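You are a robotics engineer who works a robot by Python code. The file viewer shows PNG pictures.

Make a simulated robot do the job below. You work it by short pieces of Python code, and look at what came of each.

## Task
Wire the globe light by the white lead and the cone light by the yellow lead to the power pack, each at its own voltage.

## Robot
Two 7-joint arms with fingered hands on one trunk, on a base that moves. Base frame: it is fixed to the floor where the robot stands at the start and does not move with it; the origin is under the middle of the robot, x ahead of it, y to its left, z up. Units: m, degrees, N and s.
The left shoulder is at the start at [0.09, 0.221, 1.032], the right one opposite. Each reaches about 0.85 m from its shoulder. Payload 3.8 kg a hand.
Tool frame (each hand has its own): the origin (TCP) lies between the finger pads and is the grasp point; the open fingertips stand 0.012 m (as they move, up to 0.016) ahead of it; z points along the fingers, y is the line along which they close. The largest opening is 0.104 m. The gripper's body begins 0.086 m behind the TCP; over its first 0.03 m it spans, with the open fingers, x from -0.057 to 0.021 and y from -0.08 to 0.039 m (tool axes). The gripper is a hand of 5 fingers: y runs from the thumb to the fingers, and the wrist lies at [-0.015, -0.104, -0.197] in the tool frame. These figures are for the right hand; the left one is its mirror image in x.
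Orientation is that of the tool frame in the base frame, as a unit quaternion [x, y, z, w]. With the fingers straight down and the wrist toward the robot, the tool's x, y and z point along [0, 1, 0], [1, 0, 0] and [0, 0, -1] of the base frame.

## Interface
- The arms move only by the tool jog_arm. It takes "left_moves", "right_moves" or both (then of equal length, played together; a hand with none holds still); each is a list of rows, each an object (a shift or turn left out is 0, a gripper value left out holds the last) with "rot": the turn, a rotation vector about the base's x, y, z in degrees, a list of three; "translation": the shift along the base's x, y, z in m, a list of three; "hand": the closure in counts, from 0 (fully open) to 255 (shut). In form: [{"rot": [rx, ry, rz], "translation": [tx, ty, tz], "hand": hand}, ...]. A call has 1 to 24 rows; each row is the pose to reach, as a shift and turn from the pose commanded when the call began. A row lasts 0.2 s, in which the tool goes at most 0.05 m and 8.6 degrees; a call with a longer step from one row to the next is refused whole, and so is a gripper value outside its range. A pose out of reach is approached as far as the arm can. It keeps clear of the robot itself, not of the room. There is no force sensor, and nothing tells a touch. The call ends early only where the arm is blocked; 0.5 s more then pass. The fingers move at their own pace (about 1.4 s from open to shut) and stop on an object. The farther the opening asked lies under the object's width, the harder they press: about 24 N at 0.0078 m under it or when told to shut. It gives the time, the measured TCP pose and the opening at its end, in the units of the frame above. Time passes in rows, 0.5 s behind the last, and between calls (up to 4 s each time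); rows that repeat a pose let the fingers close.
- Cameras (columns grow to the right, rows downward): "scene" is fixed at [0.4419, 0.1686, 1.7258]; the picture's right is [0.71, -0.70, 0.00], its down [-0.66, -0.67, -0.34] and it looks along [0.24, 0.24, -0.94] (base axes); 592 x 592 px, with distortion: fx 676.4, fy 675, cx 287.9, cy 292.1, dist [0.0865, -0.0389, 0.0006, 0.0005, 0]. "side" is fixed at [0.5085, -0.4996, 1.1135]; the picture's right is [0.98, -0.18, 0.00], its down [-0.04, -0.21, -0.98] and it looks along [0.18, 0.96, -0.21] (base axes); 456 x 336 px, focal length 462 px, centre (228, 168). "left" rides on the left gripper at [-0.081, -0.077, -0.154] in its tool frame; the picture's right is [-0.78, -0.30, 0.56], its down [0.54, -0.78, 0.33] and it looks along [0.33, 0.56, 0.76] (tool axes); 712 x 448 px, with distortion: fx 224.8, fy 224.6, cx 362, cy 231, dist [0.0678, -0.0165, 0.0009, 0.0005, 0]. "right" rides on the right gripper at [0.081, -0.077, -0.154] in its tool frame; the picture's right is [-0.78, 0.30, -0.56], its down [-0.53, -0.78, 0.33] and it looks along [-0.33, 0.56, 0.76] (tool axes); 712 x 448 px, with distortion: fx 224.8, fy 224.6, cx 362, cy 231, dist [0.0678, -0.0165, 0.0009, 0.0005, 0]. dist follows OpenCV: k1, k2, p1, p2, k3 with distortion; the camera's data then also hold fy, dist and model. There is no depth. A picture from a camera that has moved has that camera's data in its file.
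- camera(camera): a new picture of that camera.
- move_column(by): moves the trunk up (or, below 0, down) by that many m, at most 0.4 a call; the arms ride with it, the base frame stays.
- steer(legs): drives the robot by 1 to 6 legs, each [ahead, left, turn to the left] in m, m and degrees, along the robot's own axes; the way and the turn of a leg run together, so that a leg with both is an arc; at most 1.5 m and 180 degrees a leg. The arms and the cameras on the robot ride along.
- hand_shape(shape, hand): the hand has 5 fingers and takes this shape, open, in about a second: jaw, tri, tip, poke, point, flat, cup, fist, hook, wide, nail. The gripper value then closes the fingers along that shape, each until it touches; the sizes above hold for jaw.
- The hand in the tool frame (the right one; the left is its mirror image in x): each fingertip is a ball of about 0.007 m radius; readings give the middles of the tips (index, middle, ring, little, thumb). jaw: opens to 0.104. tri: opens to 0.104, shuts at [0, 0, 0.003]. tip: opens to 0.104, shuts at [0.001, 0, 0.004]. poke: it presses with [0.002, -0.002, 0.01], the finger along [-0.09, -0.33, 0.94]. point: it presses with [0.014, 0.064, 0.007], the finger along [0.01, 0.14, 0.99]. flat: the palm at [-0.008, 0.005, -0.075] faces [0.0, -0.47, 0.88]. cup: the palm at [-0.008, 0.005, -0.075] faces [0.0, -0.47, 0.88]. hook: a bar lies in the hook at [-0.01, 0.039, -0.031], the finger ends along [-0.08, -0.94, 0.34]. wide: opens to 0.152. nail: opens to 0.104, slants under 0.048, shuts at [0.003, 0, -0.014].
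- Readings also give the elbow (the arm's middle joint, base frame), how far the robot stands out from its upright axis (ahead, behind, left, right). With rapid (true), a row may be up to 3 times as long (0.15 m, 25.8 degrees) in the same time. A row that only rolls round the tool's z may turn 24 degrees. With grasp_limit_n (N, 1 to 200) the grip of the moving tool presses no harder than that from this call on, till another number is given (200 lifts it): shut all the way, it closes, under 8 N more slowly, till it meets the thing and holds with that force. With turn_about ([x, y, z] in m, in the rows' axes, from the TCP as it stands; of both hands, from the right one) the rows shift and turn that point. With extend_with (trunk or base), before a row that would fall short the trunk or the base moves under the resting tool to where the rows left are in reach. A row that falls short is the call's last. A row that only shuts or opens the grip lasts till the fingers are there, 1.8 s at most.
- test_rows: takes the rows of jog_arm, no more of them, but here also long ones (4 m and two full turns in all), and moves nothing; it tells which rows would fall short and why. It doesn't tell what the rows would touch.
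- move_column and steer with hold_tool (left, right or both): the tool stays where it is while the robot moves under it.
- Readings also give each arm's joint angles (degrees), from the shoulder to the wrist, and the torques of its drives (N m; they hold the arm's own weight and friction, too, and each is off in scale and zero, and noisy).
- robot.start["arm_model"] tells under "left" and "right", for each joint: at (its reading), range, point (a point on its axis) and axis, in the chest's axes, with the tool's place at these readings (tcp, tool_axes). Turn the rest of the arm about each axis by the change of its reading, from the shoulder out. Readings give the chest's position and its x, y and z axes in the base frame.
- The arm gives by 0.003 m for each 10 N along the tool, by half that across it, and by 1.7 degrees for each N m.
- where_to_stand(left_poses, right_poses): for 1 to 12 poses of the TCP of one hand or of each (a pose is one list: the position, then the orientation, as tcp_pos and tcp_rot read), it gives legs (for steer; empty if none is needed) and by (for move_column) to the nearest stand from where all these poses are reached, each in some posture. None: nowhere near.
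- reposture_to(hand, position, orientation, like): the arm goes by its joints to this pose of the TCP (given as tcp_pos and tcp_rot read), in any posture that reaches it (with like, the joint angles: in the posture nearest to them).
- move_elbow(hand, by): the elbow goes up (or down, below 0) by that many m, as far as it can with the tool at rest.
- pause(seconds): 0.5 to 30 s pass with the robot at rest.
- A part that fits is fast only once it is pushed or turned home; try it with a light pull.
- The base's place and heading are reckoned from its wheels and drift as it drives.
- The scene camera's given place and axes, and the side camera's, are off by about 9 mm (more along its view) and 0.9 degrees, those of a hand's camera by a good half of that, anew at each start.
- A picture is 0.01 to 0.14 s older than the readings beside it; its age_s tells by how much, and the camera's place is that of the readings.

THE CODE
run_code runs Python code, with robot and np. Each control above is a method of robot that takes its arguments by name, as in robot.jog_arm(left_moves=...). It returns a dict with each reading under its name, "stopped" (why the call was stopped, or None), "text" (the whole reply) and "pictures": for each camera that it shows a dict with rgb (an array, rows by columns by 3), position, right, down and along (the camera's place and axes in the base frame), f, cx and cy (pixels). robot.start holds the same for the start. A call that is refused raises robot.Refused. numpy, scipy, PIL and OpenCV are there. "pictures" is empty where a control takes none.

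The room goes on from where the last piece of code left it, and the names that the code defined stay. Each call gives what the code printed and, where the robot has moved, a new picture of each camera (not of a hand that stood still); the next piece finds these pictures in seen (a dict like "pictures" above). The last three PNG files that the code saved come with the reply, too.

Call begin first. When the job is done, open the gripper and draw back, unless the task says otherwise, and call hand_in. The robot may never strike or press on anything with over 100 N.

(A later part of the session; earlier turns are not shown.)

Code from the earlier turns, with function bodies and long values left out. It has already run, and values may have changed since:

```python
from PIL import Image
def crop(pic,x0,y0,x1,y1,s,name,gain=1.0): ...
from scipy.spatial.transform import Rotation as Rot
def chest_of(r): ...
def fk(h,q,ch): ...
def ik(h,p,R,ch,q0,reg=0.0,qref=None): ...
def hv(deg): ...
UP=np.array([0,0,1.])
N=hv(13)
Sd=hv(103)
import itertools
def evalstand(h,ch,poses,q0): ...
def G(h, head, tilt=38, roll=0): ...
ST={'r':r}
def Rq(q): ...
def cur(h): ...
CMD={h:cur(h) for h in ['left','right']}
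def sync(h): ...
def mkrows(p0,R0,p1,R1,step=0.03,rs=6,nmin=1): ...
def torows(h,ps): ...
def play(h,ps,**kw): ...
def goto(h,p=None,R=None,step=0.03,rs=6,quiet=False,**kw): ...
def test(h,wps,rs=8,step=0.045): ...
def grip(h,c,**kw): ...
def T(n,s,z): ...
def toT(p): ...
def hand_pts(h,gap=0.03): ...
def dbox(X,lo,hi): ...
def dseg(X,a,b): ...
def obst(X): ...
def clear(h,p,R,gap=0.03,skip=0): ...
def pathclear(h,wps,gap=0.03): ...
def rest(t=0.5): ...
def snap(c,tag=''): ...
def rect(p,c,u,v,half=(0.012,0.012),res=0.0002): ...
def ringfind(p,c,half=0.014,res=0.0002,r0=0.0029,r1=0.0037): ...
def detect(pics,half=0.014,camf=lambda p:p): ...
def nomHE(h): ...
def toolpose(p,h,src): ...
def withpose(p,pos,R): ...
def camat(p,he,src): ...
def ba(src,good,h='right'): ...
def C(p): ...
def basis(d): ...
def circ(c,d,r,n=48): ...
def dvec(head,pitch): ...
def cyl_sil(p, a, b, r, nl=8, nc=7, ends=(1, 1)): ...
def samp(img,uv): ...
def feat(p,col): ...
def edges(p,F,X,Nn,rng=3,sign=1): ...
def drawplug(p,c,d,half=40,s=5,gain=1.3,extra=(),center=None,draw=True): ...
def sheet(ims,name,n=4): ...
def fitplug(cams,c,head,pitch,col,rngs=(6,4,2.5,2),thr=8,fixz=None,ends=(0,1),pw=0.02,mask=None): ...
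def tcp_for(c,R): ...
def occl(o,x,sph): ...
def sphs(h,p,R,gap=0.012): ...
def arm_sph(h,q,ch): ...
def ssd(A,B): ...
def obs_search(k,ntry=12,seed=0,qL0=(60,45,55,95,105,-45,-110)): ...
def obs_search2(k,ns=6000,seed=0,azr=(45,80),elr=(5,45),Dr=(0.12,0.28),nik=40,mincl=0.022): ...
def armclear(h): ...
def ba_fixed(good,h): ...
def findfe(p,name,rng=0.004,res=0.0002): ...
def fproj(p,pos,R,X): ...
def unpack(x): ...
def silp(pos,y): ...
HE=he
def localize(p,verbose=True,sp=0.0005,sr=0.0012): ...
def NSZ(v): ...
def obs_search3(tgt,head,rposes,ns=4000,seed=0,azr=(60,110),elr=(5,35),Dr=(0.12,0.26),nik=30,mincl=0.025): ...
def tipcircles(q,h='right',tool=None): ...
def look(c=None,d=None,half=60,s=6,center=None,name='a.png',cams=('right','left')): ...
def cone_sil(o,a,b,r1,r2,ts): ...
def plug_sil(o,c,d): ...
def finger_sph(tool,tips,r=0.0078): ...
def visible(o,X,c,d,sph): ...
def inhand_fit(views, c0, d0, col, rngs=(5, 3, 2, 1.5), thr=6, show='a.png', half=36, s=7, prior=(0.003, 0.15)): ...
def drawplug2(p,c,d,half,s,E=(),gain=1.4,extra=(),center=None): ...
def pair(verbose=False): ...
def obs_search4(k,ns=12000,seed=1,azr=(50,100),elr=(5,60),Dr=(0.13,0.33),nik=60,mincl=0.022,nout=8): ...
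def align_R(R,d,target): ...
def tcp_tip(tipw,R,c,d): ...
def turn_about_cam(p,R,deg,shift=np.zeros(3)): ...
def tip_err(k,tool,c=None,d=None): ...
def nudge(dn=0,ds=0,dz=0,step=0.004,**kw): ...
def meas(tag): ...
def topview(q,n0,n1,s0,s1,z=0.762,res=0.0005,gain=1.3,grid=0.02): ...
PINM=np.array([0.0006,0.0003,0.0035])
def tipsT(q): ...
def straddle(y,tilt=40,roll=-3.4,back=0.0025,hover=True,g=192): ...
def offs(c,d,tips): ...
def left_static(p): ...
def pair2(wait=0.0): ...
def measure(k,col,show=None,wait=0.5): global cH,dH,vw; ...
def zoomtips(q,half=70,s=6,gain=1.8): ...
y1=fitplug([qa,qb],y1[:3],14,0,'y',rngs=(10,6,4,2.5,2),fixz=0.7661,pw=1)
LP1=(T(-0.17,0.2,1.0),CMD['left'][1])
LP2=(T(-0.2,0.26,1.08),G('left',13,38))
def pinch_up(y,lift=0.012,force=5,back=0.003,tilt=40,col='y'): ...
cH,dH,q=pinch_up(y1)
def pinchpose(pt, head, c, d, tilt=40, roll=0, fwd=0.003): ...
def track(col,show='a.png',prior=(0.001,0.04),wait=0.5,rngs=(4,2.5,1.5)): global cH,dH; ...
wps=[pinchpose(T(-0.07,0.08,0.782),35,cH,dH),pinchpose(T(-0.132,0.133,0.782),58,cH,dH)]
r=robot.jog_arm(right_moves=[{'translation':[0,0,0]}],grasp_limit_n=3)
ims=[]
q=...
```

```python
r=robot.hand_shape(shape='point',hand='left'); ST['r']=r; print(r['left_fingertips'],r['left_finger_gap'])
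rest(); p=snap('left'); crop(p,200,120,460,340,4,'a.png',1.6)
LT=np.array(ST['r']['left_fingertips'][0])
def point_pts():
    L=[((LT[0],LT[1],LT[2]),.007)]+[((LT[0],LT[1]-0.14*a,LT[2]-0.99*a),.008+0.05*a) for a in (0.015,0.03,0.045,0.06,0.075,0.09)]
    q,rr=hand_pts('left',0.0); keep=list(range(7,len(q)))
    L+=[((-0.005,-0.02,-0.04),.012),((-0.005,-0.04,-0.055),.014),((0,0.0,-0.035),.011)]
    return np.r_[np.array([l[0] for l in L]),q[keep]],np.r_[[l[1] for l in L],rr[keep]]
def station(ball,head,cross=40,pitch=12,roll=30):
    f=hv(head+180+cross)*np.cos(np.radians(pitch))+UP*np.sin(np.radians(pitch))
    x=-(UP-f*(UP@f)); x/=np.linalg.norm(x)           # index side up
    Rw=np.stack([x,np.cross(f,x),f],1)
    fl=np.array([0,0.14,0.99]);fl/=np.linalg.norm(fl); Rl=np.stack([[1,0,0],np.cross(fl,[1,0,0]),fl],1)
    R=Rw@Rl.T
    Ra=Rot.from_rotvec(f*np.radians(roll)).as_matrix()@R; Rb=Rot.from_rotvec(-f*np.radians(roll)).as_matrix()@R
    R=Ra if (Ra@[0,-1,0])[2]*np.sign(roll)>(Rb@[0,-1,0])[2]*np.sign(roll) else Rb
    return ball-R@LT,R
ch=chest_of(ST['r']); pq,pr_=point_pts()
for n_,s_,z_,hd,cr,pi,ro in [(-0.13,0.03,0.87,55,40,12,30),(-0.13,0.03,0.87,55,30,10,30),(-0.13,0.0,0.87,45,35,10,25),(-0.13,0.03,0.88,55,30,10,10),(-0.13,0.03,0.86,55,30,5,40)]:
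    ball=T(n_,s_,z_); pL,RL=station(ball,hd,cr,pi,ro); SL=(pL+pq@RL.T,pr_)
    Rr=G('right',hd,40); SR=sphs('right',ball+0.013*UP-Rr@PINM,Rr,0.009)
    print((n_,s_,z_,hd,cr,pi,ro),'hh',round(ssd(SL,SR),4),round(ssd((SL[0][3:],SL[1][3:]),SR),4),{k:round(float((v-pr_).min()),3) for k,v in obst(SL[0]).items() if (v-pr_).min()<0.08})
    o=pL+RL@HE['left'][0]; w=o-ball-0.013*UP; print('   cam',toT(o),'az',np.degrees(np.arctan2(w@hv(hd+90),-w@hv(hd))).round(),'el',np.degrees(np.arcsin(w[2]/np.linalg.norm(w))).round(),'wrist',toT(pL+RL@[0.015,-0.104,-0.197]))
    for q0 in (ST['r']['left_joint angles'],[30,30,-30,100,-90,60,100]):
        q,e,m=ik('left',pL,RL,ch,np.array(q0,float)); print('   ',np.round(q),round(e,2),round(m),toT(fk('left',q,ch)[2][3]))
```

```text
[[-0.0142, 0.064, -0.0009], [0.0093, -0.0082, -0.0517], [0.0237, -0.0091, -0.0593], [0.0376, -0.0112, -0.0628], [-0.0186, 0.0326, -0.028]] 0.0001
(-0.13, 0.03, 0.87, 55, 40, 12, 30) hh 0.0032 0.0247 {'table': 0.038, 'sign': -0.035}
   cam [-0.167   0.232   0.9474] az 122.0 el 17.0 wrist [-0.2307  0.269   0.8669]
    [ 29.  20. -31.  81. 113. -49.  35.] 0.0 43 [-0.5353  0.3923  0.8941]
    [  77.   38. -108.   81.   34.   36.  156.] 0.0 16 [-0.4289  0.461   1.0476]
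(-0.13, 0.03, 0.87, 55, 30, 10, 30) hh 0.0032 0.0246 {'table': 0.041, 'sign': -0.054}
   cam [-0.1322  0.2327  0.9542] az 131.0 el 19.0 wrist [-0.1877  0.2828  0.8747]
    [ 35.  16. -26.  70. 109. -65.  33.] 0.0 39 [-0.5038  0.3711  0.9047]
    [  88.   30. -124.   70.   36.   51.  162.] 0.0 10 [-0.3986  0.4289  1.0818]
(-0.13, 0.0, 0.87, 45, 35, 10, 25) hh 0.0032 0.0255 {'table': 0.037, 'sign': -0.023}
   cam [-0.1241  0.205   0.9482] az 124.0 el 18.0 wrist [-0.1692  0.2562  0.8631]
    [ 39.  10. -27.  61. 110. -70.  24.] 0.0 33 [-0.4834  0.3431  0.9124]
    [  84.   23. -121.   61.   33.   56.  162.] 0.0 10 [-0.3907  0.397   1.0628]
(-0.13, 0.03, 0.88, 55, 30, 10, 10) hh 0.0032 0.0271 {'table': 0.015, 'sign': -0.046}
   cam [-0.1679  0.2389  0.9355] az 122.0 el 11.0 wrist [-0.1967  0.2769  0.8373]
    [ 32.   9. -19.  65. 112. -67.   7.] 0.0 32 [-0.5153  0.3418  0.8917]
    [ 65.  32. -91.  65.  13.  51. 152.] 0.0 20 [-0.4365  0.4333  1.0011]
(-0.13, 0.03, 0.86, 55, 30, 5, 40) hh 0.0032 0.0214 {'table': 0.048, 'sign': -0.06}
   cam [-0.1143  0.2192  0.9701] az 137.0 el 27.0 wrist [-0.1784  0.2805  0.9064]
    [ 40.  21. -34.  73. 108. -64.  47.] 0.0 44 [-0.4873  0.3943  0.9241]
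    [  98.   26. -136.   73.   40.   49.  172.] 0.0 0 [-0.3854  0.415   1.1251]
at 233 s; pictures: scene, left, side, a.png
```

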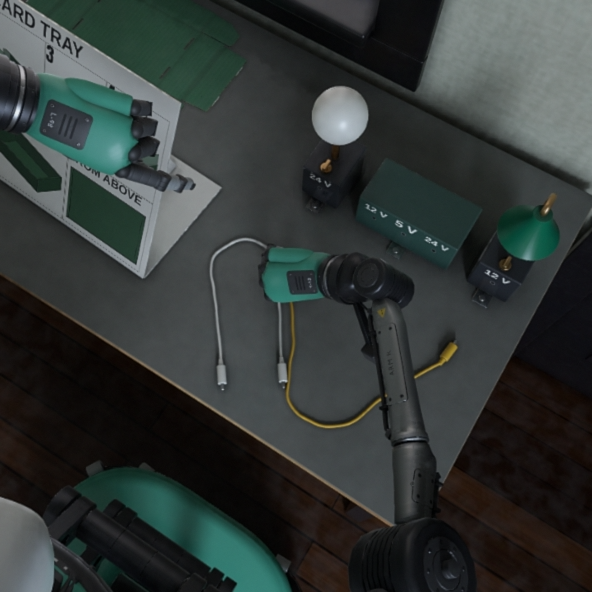

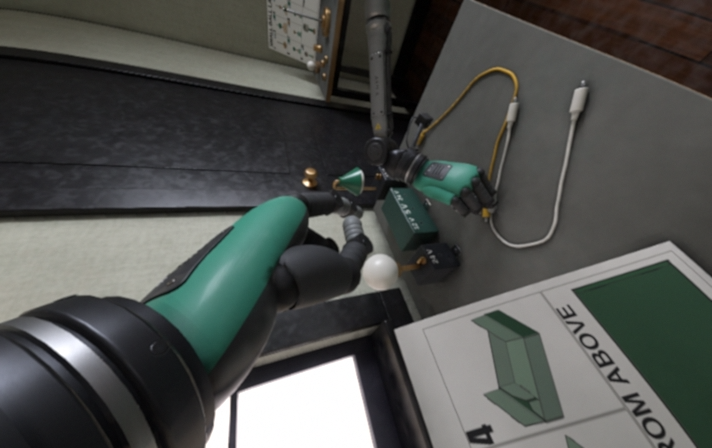

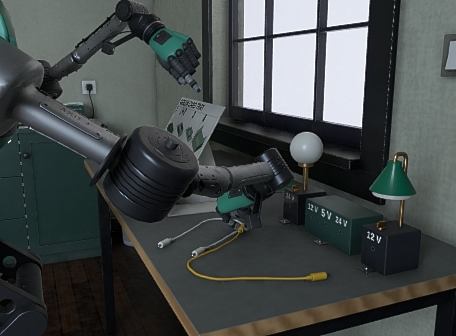

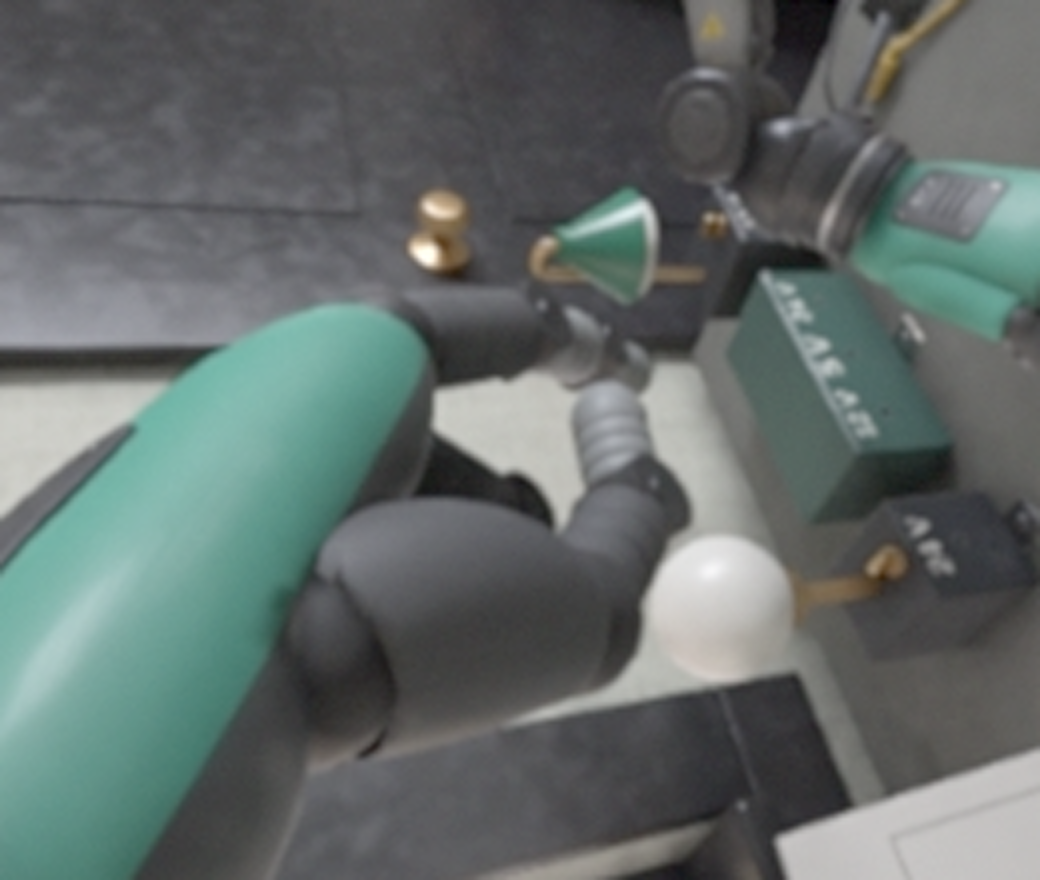

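```python
r=robot.hand_shape(shape='tip',hand='left'); ST['r']=r; rest(); print(ST['r']['left_fingertips'])
LT=np.array(ST['r']['left_fingertips'][0]); LTH=np.array(ST['r']['left_fingertips'][4])
p=snap('left'); crop(p,200,120,460,380,3,'a.png',1.6)
def point_pts():
    mcp=np.array([-0.012,0.035,-0.085]); L=[(LT,.007),(LT+[0,0.004,-0.012],.008),(LT+[-0.002,0.006,-0.024],.009),(LT+[-0.004,0.004,-0.042],.011),(LT+[-0.008,-0.008,-0.065],.011),
       (LTH,.008),(LTH+[0,-0.002,-0.02],.01),(LTH+[0,0.005,-0.045],.012)]
    q,rr=hand_pts('left',0.0); keep=[4]+list(range(7,len(q)))
    return np.r_[np.array([l[0] for l in L]),q[keep]],np.r_[[l[1] for l in L],rr[keep]]
pq,pr_=point_pts(); res=[]
for n_,s_,z_,hd,cr,pi,ro in itertools.product([-0.13,-0.16,-0.19],[-0.05,-0.02,0.01],[0.84,0.86,0.88],[30,45,60],[35,45],[0,10],[20,40]):
    ball=T(n_,s_,z_); pL,RL=station(ball,hd,cr,pi,ro); SL=(pL+pq@RL.T,pr_)
    Rr=G('right',hd,40); SR=sphs('right',ball+0.013*UP-Rr@PINM,Rr,0.009)
    cl=min(float((v-pr_).min()) for v in obst(SL[0]).values()); hh=ssd((SL[0][3:],SL[1][3:]),SR); cr_=min(float((v-SR[1]).min()) for v in obst(SR[0]).values())
    if cl>0.025 and hh>0.015 and cr_>0.025: res.append(((n_,s_,z_,hd,cr,pi,ro),cl,hh,cr_,pL,RL))
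res.sort(key=lambda x:-(x[0][1]*1.0+x[0][0]*0.5-x[0][2]*0.5+min(x[1],0.04)))
for x in res[:14]:
    q,e,m=ik('left',x[4],x[5],ch,np.array([30,20,-30,80,110,-50,35.])); A=arm_sph('left',q,ch); acl=min(float((vv-A[1]).min()) for vv in obst(A[0]).values())
    print(x[0],np.round(x[1:4],3),np.round(q),round(e,2),round(m),round(acl,3),toT(A[0][0]))
```

```text
[[0.0003, 0.0582, 0.0016], [0.0088, -0.0041, -0.0471], [0.0247, -0.0064, -0.0564], [0.0356, -0.008, -0.0626], [-0.0001, -0.0599, 0.0016]]
(-0.13, 0.01, 0.86, 30, 35, 10, 20) [0.031 0.017 0.106] [ 67.   1. -57.  11. 141. -90.  -2.] 0.72 9 -0.028 [-0.3966  0.2865  1.0105]
(-0.16, 0.01, 0.86, 60, 45, 10, 20) [0.031 0.016 0.106] [ 15.  16. -28.  93. 103. -34.  28.] 0.0 39 0.055 [-0.5939  0.3706  0.8675]
(-0.13, 0.01, 0.88, 30, 35, 10, 20) [0.025 0.017 0.126] [ 68.  -0. -41.  11. 125. -93.   0.] 0.11 9 -0.027 [-0.393   0.2859  1.0176]
(-0.16, 0.01, 0.88, 60, 45, 10, 20) [0.039 0.016 0.126] [ 16.  17. -28.  97.  99. -33.  33.] 0.0 40 0.073 [-0.5919  0.3755  0.8692]
(-0.13, -0.02, 0.86, 30, 35, 10, 20) [0.031 0.017 0.106] [ 67.  -2. -50.  11. 134. -88.  -1.] 0.89 9 -0.005 [-0.3976  0.2728  1.011 ]
(-0.13, -0.02, 0.86, 60, 45, 10, 20) [0.031 0.016 0.106] [ 23.  12. -32.  85. 104. -32.  26.] 0.0 35 0.056 [-0.5592  0.3493  0.8732]
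(-0.19, 0.01, 0.86, 60, 45, 10, 20) [0.031 0.016 0.106] [ 11.  18. -29.  99. 102. -31.  28.] 0.0 41 0.055 [-0.6177  0.3828  0.8664]
(-0.13, -0.02, 0.88, 60, 45, 10, 20) [0.042 0.016 0.121] [ 24.  14. -34.  88. 102. -30.  32.] 0.0 37 0.074 [-0.5534  0.3611  0.8775]
(-0.19, 0.01, 0.88, 60, 45, 10, 20) [0.051 0.016 0.126] [ 11.  19. -28. 103.  97. -31.  35.] 0.0 41 0.072 [-0.6165  0.3856  0.8674]
(-0.13, -0.02, 0.88, 30, 35, 10, 20) [0.037 0.017 0.126] [ 68.  -2. -51.  11. 135. -89.   0.] 0.28 9 -0.003 [-0.394   0.272   1.0183]
(-0.16, -0.02, 0.86, 60, 45, 10, 20) [0.031 0.016 0.106] [ 17.  13. -31.  92. 100. -31.  29.] 0.0 36 0.055 [-0.586   0.356   0.8662]
(-0.16, -0.02, 0.88, 60, 45, 10, 20) [0.051 0.016 0.126] [ 19.  16. -33.  95.  98. -29.  35.] 0.0 39 0.073 [-0.5796  0.3676  0.8704]
(-0.13, -0.05, 0.86, 30, 35, 10, 20) [0.031 0.017 0.106] [ 67.  -4. -57.  11. 141. -84.  -2.] 1.15 9 0.02 [-0.3991  0.2591  1.0119]
(-0.13, -0.05, 0.86, 30, 45, 10, 20) [0.031 0.016 0.106] [ 50.   2. -32.  42. 116. -72.  11.] 0.0 25 0.016 [-0.4434  0.2997  0.9443]
at 234 s; pictures: scene, left, side, a.png
```

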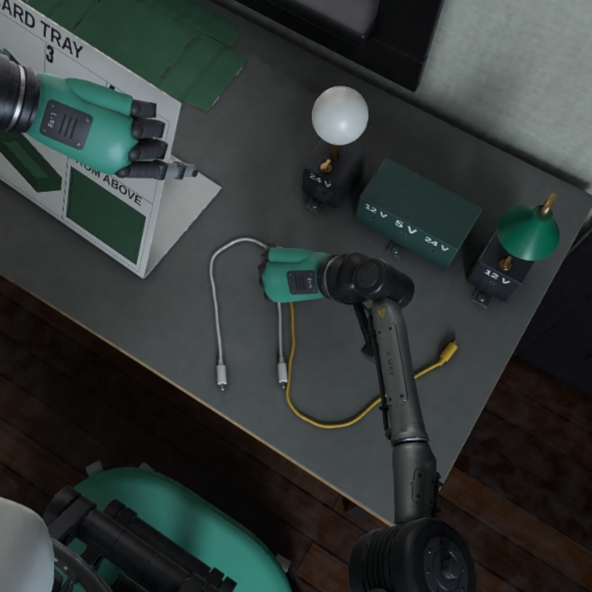

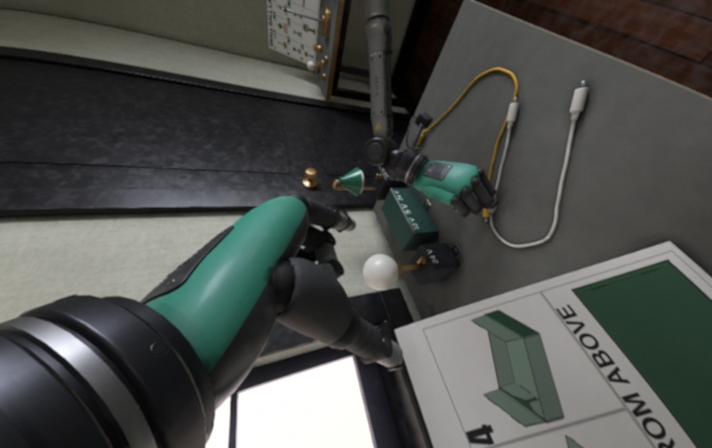

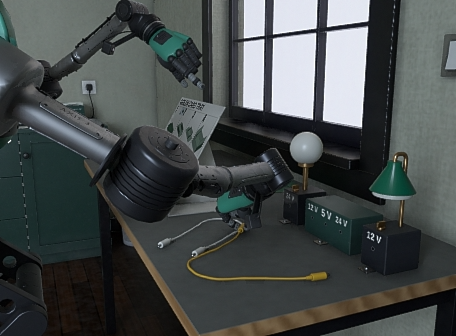

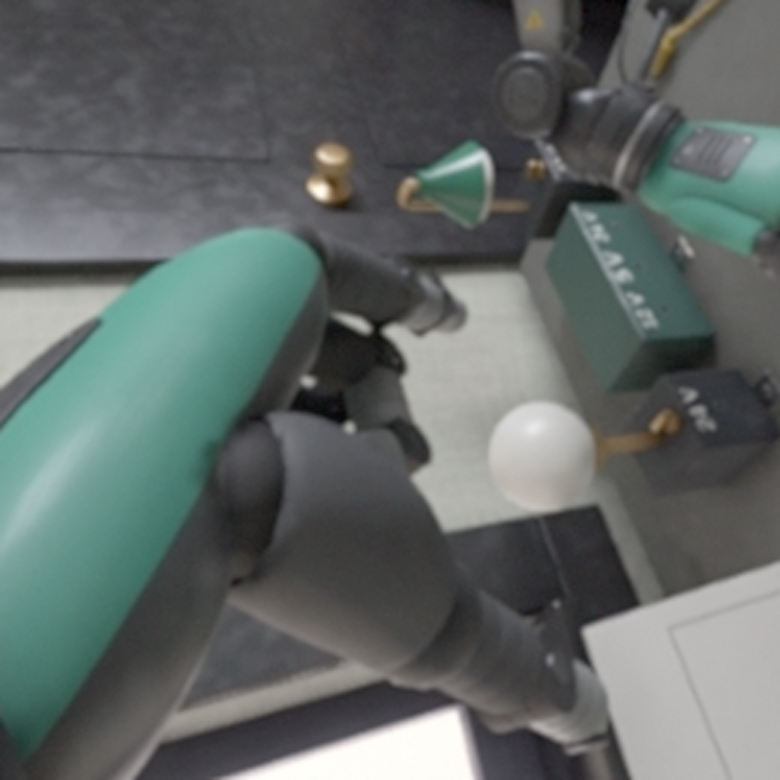

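```python
r=robot.jog_arm(right_moves=[{'translation':[0,0,0]},{'translation':[0,0,0]}],grasp_limit_n=5); ST['r']=r
nudge(0,0,0.022,step=0.005,quiet=True); q=track('y',show=None)
Rst=G('right',60,40,-3)
goto('right',T(-0.13,-0.05,0.80)-Rst@PINM,Rst,step=0.015,quiet=True); q=track('y')
BALL=T(-0.15,0.0,0.868); STL=station(BALL,60,42,10,20)
def pathclearL(wps):
    p0,R0=CMD['left']; m={}; SR=sphs('right',*CMD['right'],0.01)
    for p,R in wps:
        for pp,RR in mkrows(p0,R0,np.array(p),R,0.01,3):
            X=pp+pq@RR.T
            for k,v in obst(X).items(): m[k]=min(m.get(k,9),round(float((v-pr_).min()),3))
            m['hand']=min(m.get('hand',9),round(float(ssd((X,pr_),SR)),3))
        p0,R0=np.array(p),R
    return m
wl=[(STL[0]-0.08*N+0.12*Sd+0.13*UP,STL[1]),(STL[0]-0.04*N+0.05*Sd+0.02*UP,STL[1])]
print(toT(STL[0]),pathclearL(wl)); test('left',wl+[STL])
```

```text
c [-1.98  1.09  9.62] tip(tool) [-20.93   1.7   20.97] head 59.8 pitch 8.4 tip T [-0.1168  0.155   0.7873] sd [0.66 1.23 0.96] n [20] med 0.45
plug centre from pinch: fwd 3.8 down 3.7 sep 22.1
plug ctr T [-0.1318  0.139   0.784 ] gap 0.0
c [-1.93  1.33  9.91] tip(tool) [-21.02   1.59  21.05] head 60.1 pitch 9.7 tip T [-0.1105 -0.0281  0.8014] sd [0.63 1.07 0.87] n [20] med 0.3
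plug centre from pinch: fwd 4.4 down 4.2 sep 21.6
plug ctr T [-0.1253 -0.0441  0.7977] gap 0.0
[-0.2036  0.014   0.8859] {'table': 0.059, 'pack': 0.174, 'gbox': 0.174, 'cbox': 0.248, 'knobs': 0.185, 'globe': 0.189, 'cone': 0.251, 'sign': 0.041, 'hand': 0.079}
every row is in reach
left fingertips at the last pose, as now bent (base frame): [[0.723, 0.325, 0.869], [0.657, 0.37, 0.869], [0.649, 0.375, 0.853], [0.643, 0.379, 0.842], [0.61, 0.326, 0.905]]
at 240 s; pictures: scene, right, side, a.png
```

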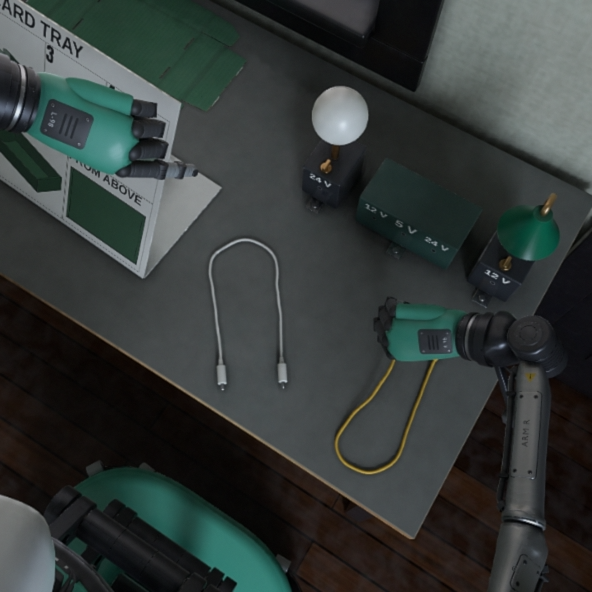

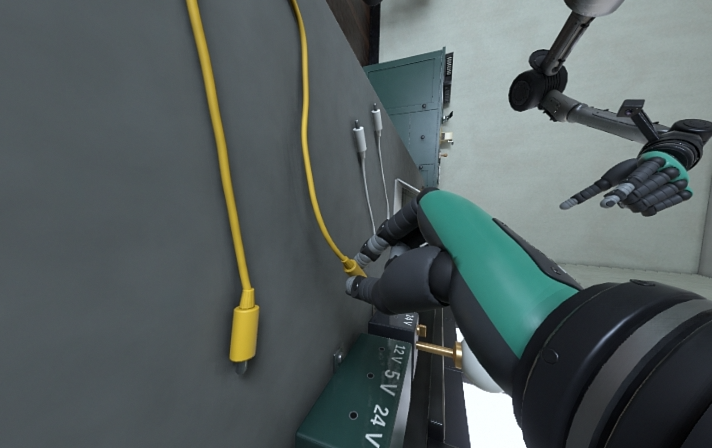

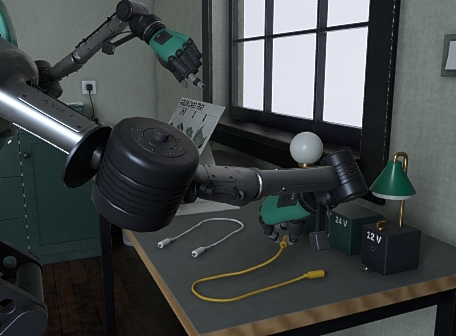

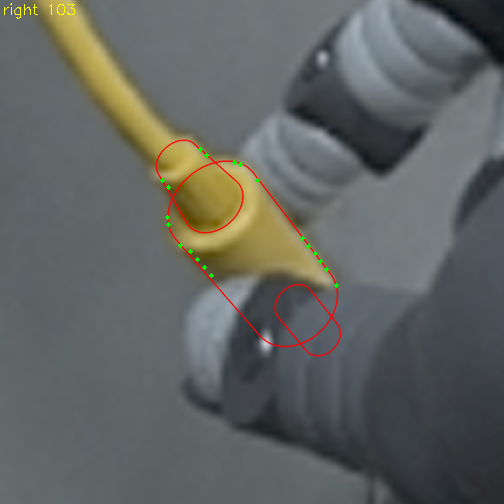

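```python
nudge(0,0,-0.0295,step=0.008,quiet=True)
grip('right',196); nudge(0,0,0.03,step=0.01,quiet=True)
for w_ in wl: goto('left',*w_)
print(armclear('left'))
rest(); qa=localize(snap('right')); qb=localize(snap('left'))
y1=fitplug([qa,qb],T(-0.125,-0.044,0.766),58,0,'y',rngs=(12,8,5,3,2),fixz=0.7661,pw=1)
sheet([drawplug(q,y1[:3],dvec(*y1[3:])) for q in (qa,qb)],'a.png')
```

```text
right gap 0.0248 tips [0.0012, 0.0199, 0.004] [-0.0002, -0.0197, 0.0029] None
left at [0.5644 0.4241 1.0163] err mm [ 3.  -1.2  0.4] deg [ 0.17  0.06 -0.11] q [16.7, 60.9, -29.1, 125.1, 137.6, -20.5, 30.7] elbow [0.1514, 0.7605, 0.9998] gap 0.0993
left at [0.6167 0.3661 0.9051] err mm [ 0.6 -0.  -0.8] deg [ 0.2   0.09 -0.3 ] q [21.6, 38.0, -40.8, 103.3, 129.6, -24.4, 19.2] elbow [0.1993, 0.684, 0.915] gap 0.0993
{}
loc right 8 feat, shift mm [ 0.62 -0.63 -0.02] rms px 0.053000000000000005 tool-cmd (n,s,z) mm [-0.23 -0.02 -0.12]
loc left 11 feat, shift mm [0.18 2.   1.12] rms px 0.07500000000000001 tool-cmd (n,s,z) mm [ 1.51  2.09 -0.52]
fit [ 0.7561  0.2843  0.7661 31.2963 -0.0237] T [-0.1256 -0.0472  0.7661] med res 0.15 n 28
at 252 s; pictures: scene, right, left, side, a.png
```

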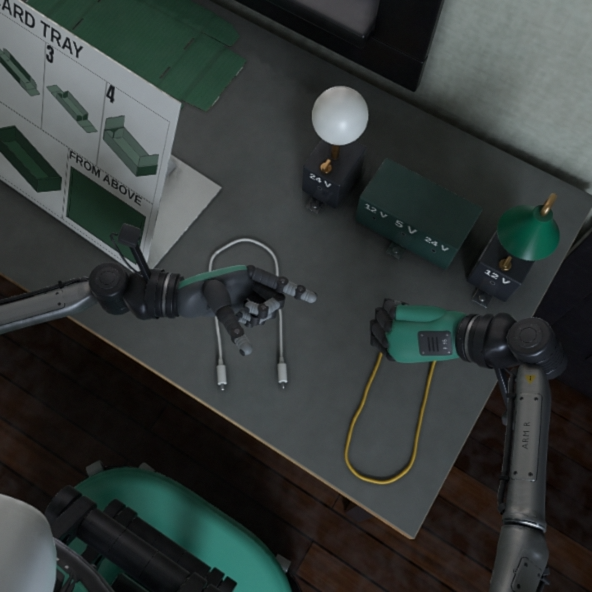

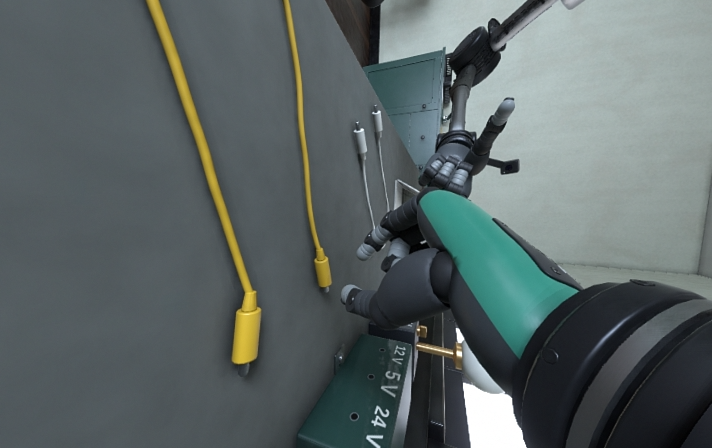

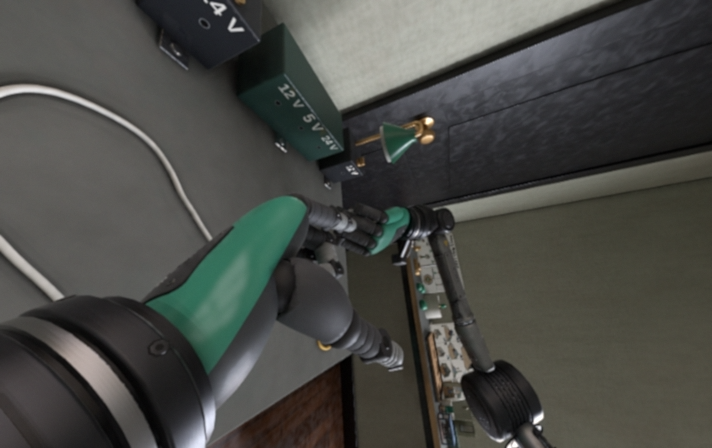

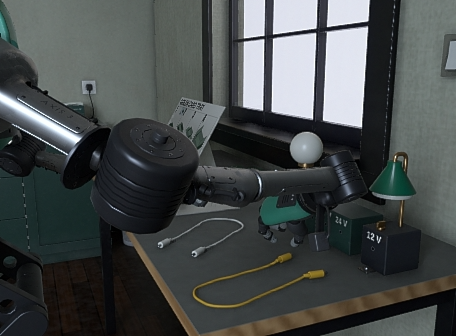

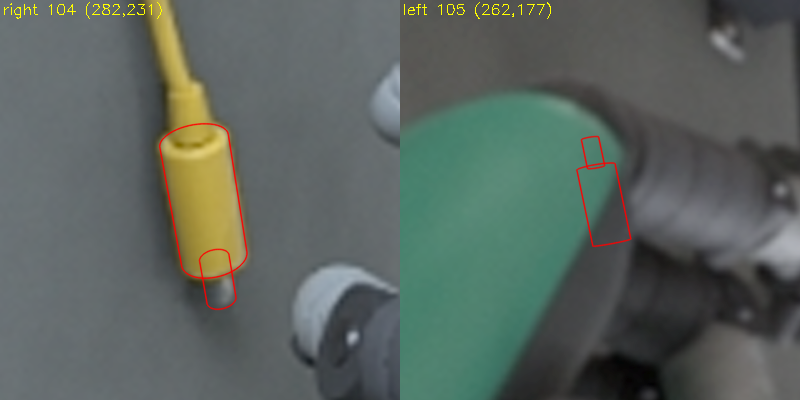

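```python
def refit(y,col,tilt=40,views=()):
    R=G('right',y[3],tilt,-3.4); grip('right',196,grasp_limit_n=200); goto('right',y[:3]+0.03*UP-R@PINM,R,quiet=True); rest()
    q=localize(snap('right'),False); y=fitplug([q]+list(views),y[:3],y[3],0,col,rngs=(5,3,2),fixz=0.7661,pw=1); 
    Image.fromarray(drawplug(q,y[:3],dvec(*y[3:]))).save('c.png'); return y
y1=refit(y1,'y',views=[qa])
cH,dH,q=pinch_up(y1,back=0.003)
Rst=G('right',52,40,-3)
goto('right',T(-0.15,-0.055,0.90)-Rst@PINM,Rst,step=0.012,rs=3,quiet=True); q=track('y',show=None)
print(pathclearL([STL]))
goto('left',*STL)
vw=pair(True); cH,dH=inhand_fit(vw,cH,dH,'y',show='b.png'); offs(cH,dH,vw[0][0]['right_tips'])
```

```text
right gap 0.0249 tips [0.0012, 0.0199, 0.004] [-0.0002, -0.0197, 0.0029] None
fit [ 0.7561  0.2838  0.7662 30.9749  0.0897] T [-0.1257 -0.0477  0.7662] med res 0.1 n 51
clear {'table': 0.011, 'pack': 0.119, 'gbox': 0.182, 'cbox': 0.124, 'knobs': 0.15, 'globe': 0.219, 'cone': 0.136, 'sign': 0.29}
right gap 0.0249 tips [0.0012, 0.0199, 0.004] [-0.0002, -0.0197, 0.0029] None
pinch err [1.7 0.2 0.8]
pinch err [ 0.3  0.7 -0.7]
right gap 0.0218 tips [0.0011, 0.014, 0.0031] [-0.0004, -0.0118, 0.0007] None
right gap 0.0053 tips [0.0009, 0.0092, 0.0055] [-0.0022, -0.0136, 0.003] None
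tips [[-0.1307 -0.0393  0.7671]
 [-0.1227 -0.0612  0.7692]]
c [ 0.11 -1.5   8.74] tip(tool) [-16.79  -1.62  22.97] head 30.5 pitch -0.1 tip T [-0.1046 -0.0413  0.7747] sd [1.11 1.55 0.95] n [23] med 0.27
plug centre from pinch: fwd 2.9 down 3.4 sep 23.5
c [-0.12 -1.46  8.97] tip(tool) [-17.83  -1.84  22.19] head 50.9 pitch 3.1 tip T [-0.1277 -0.0403  0.8981] sd [0.62 0.93 0.54] n [23] med 0.36
plug centre from pinch: fwd 3.1 down 3.7 sep 23.5
plug ctr T [-0.1451 -0.0539  0.8969] gap 0.0041
{'table': 0.039, 'pack': 0.13, 'gbox': 0.143, 'cbox': 0.183, 'knobs': 0.157, 'globe': 0.167, 'cone': 0.192, 'sign': 0.022, 'hand': 0.042}
left at [0.6667 0.3265 0.8878] err mm [0.4 0.1 1.9] deg [ 0.17  0.06 -0.11] q [29.1, 26.6, -45.0, 90.4, 126.2, -25.0, 18.6] elbow [0.25, 0.6431, 0.9005] gap 0.0993
loc right 10 feat, shift mm [-0.19  0.2  -0.13] rms px 0.073 tool-cmd (n,s,z) mm [ 0.61 -0.06  0.68]
loc left 11 feat, shift mm [0.54 1.89 0.14] rms px 0.07500000000000001 tool-cmd (n,s,z) mm [0.73 1.82 1.8 ]
c [ 0.8  -1.74  7.52] tip(tool) [-17.55  -2.52  19.82] head 49.7 pitch 5.9 tip T [-0.1287 -0.0419  0.8996] sd [0.3  0.37 0.26] n [26, 28] med 0.67
plug centre from pinch: fwd 1.3 down 3.1 sep 23.5
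at 270 s; pictures: scene, right, left, side, c.png, a.png, b.png
```

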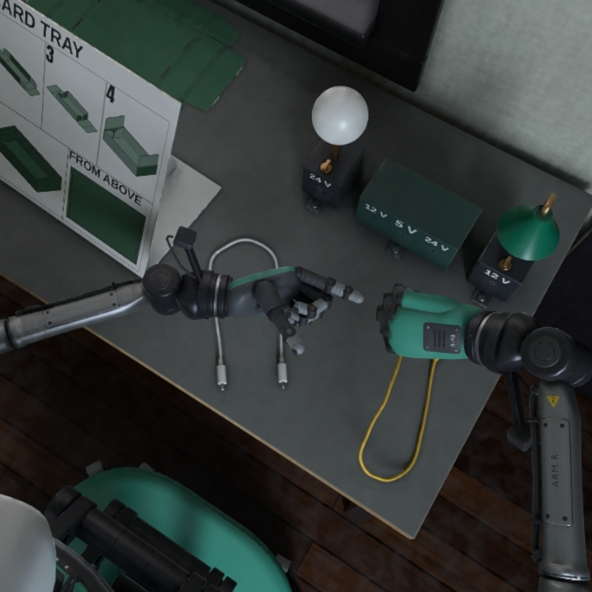

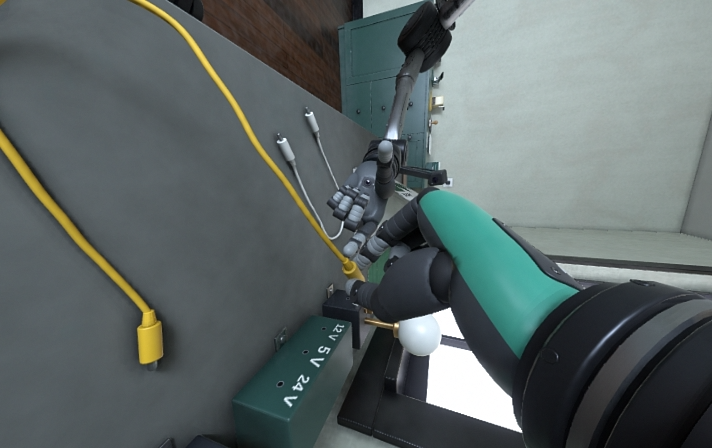

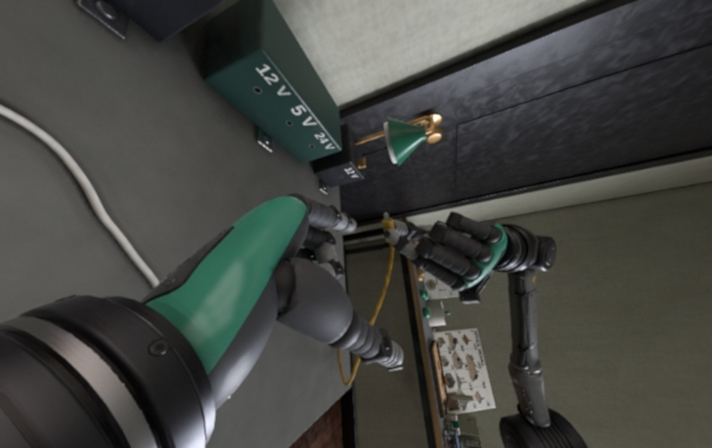

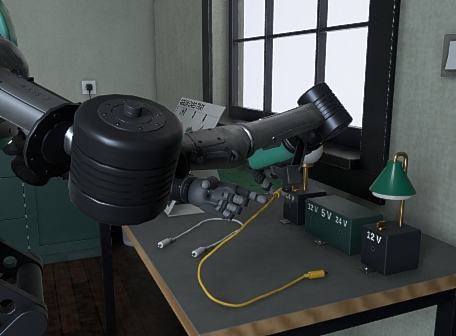

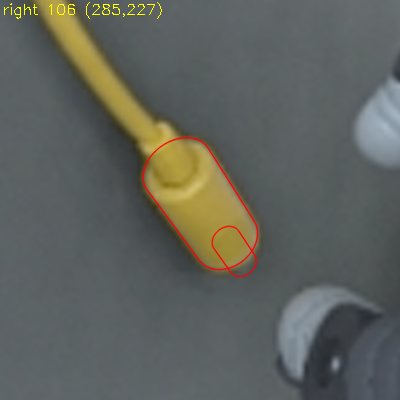

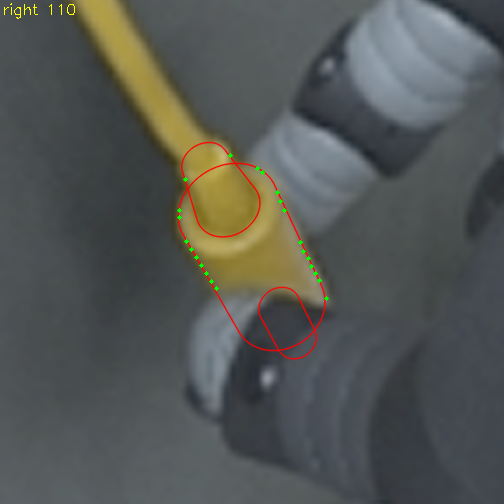

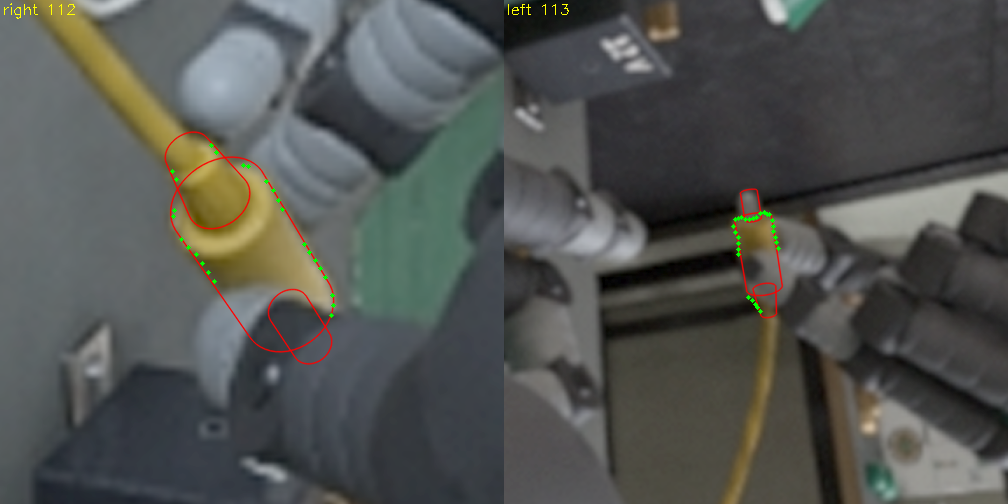

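```python
def ballw(ql):
    t,R=ql['tool']; t2,R2=toolpose(ql,'left','avg'); return (t+t2)/2+R@ql['left_tips'][0]
def showst(vw,name='a.png'):
    b=ballw(vw[1][0]); t,R=vw[0][1]; ims=[]
    for q,_ in vw:
        d=b-q['position']; d/=np.linalg.norm(d)
        ims.append(drawplug2(q,t+R@cH,R@dH,36,9,extra=[circ(b,d,0.007)]+tipcircles(q,tool=(t,R)),gain=1.6))
    sheet(ims,name,2)
    tp=vw[0][0]['right_tips']; m=(tp[0]+tp[4])/2; pa=t+R@(cH+dH*((m-cH)@dH)); dw=R@dH; l_=np.cross(UP,dw); l_/=np.linalg.norm(l_)
    print('ball T',toT(b),'axis point - ball (fwd,left,up) mm',np.round(np.array([(pa-b)@dw,(pa-b)@l_,(pa-b)[2]])*1000,1)); return pa-b
cH=np.array([0.0003,-0.0016,0.0082])
e=showst(vw,'c.png')
goto('right',CMD['right'][0]-e*np.array([1,1,0])-0.006*UP,step=0.012,quiet=True)
vw=pair(); cH,dH=inhand_fit(vw,cH,dH,'y',show=None,prior=(0.001,0.05)); e=showst(vw,'a.png')
```

```text
ball T [-0.1488  0.0022  0.8695] axis point - ball (fwd,left,up) mm [-30.4 -47.2  27.4]
c [ 0.8  -2.32  6.94] tip(tool) [-17.12  -2.01  19.87] head 52.7 pitch 4.2 tip T [-0.1319  0.0159  0.8917] sd [0.25 0.29 0.27] n [27, 23] med 0.61
ball T [-0.1488  0.0022  0.8694] axis point - ball (fwd,left,up) mm [ 0.2 -0.3 20.6]
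at 272 s; pictures: scene, right, side, c.png, a.png
```

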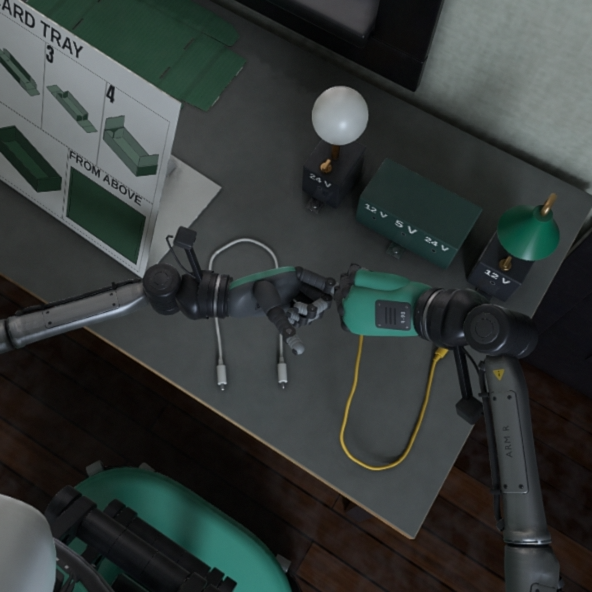

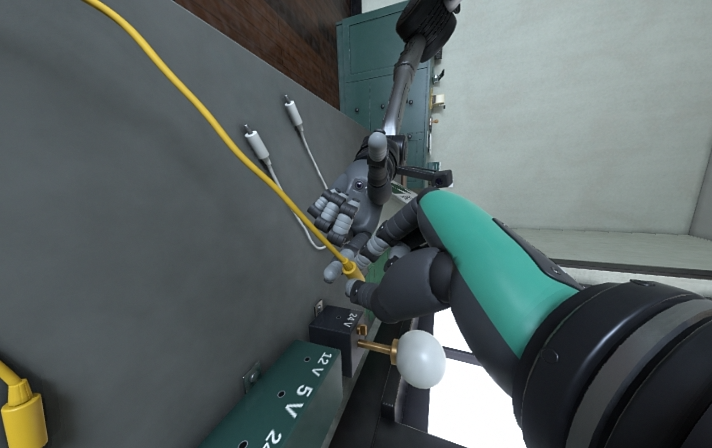

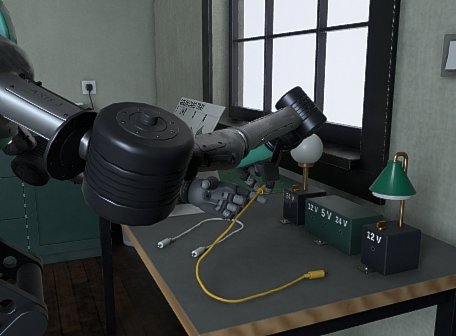

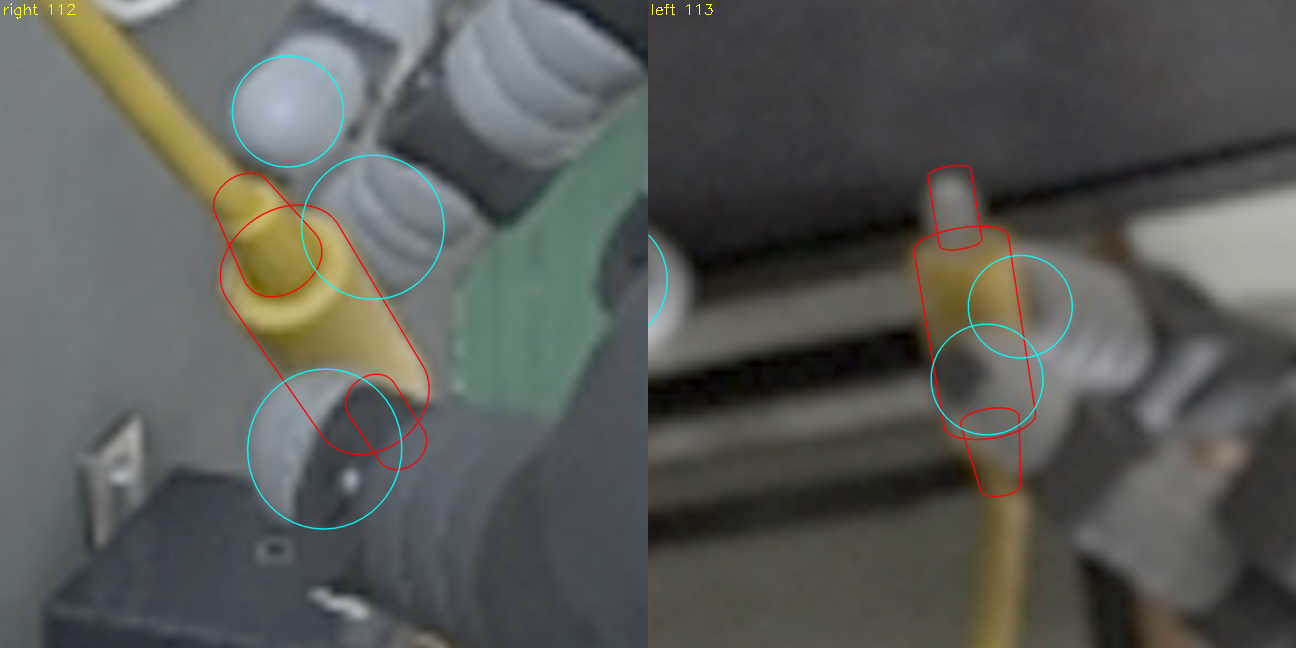

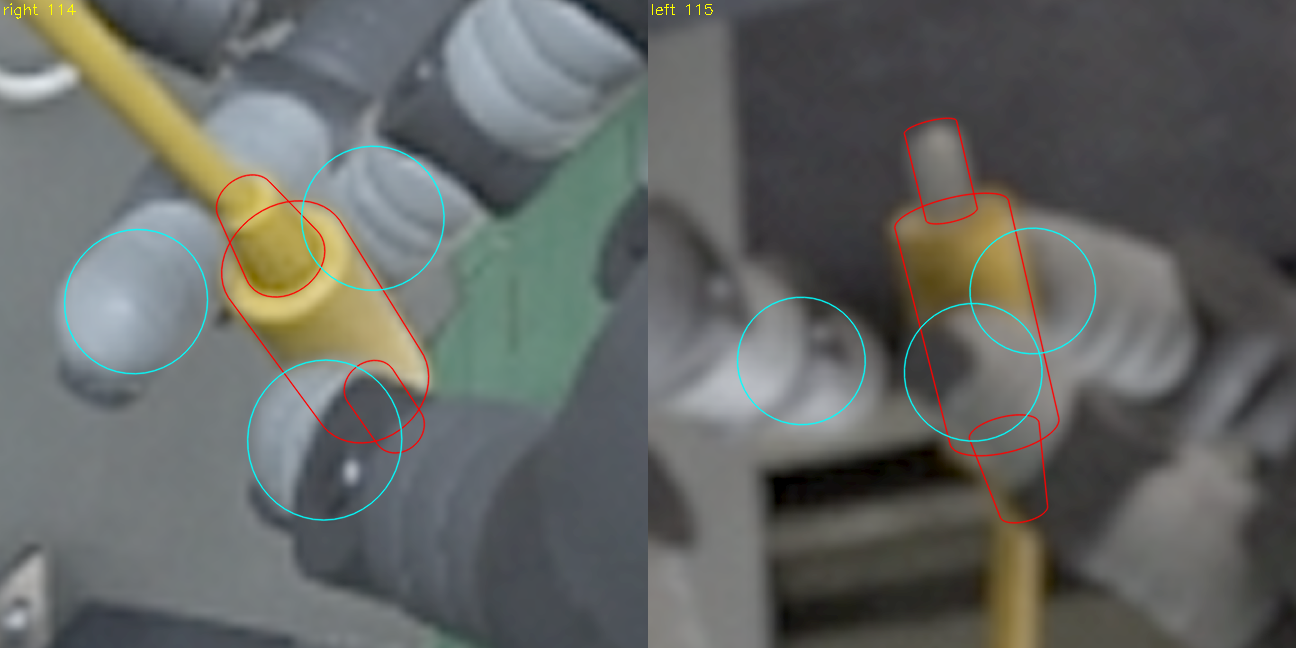

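```python
cH=np.array([0.0003,-0.0018,0.0080])
nudge(0,0,-0.007,quiet=True)
r=robot.jog_arm(right_moves=[{'translation':[0,0,0]}],grasp_limit_n=3); ST['r']=r
ims=[]
for i in range(4):
    nudge(0,0,-0.002,step=0.001,quiet=True); q=track('y',show=None,prior=(0.0007,0.04)); t,R=q['tool']
    print('  left tip',np.round(np.array(ST['r']['left_fingertips'][0])*1000,1),'right tips',np.round(q['right_tips'][[0,4]]*1000,1).tolist())
    ims.append(drawplug2(q,t+R@cH,R@dH,36,7,extra=tipcircles(q,tool=q['tool'])))
sheet(ims,'a.png',4)
```

```text
c [-0.15 -1.76  8.1 ] tip(tool) [-18.26  -1.86  20.76] head 51.6 pitch 5.0 tip T [-0.1294  0.0174  0.8833] sd [0.55 0.73 0.54] n [25] med 0.46
plug centre from pinch: fwd 2.7 down 3.3 sep 22.6
plug ctr T [-0.1466  0.0037  0.8813] gap 0.0052
  left tip [-0.2 57.9  2. ] right tips [[0.9, 9.2, 5.5], [-0.6, -13.1, 2.2]]
c [-0.46 -1.66  8.08] tip(tool) [-17.    -2.28  22.73] head 50.6 pitch -1.6 tip T [-0.1293  0.0173  0.8812] sd [0.76 0.84 0.64] n [26] med 0.27
plug centre from pinch: fwd 2.6 down 2.9 sep 22.5
plug ctr T [-0.1468  0.0038  0.8819] gap 0.005
  left tip [ 0.6 51.5  4.1] right tips [[0.9, 9.2, 5.5], [-1.8, -13.0, 2.9]]
c [-0.69 -1.69  8.24] tip(tool) [-16.95  -2.25  23.2 ] head 50.7 pitch -2.7 tip T [-0.1287  0.0176  0.8799] sd [0.81 0.85 0.68] n [23] med 0.26
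plug centre from pinch: fwd 2.9 down 2.8 sep 22.5
plug ctr T [-0.1462  0.0041  0.8809] gap 0.0051
  left tip [-0.1 51.4  4. ] right tips [[0.9, 9.2, 5.5], [-1.8, -13.0, 2.9]]
c [-0.09 -1.6   8.35] tip(tool) [-14.97  -2.82  24.64] head 49.4 pitch -7.6 tip T [-0.1279  0.0169  0.8766] sd [1.62 1.31 0.87] n [23] med 0.29
plug centre from pinch: fwd 4.0 down 3.1 sep 21.5
plug ctr T [-0.1455  0.0039  0.8795] gap 0.0057
  left tip [ 0.2 49.5  5.5] right tips [[1.3, 8.9, 4.3], [-0.7, -12.4, 2.3]]
at 282 s; pictures: scene, right, left, side
```

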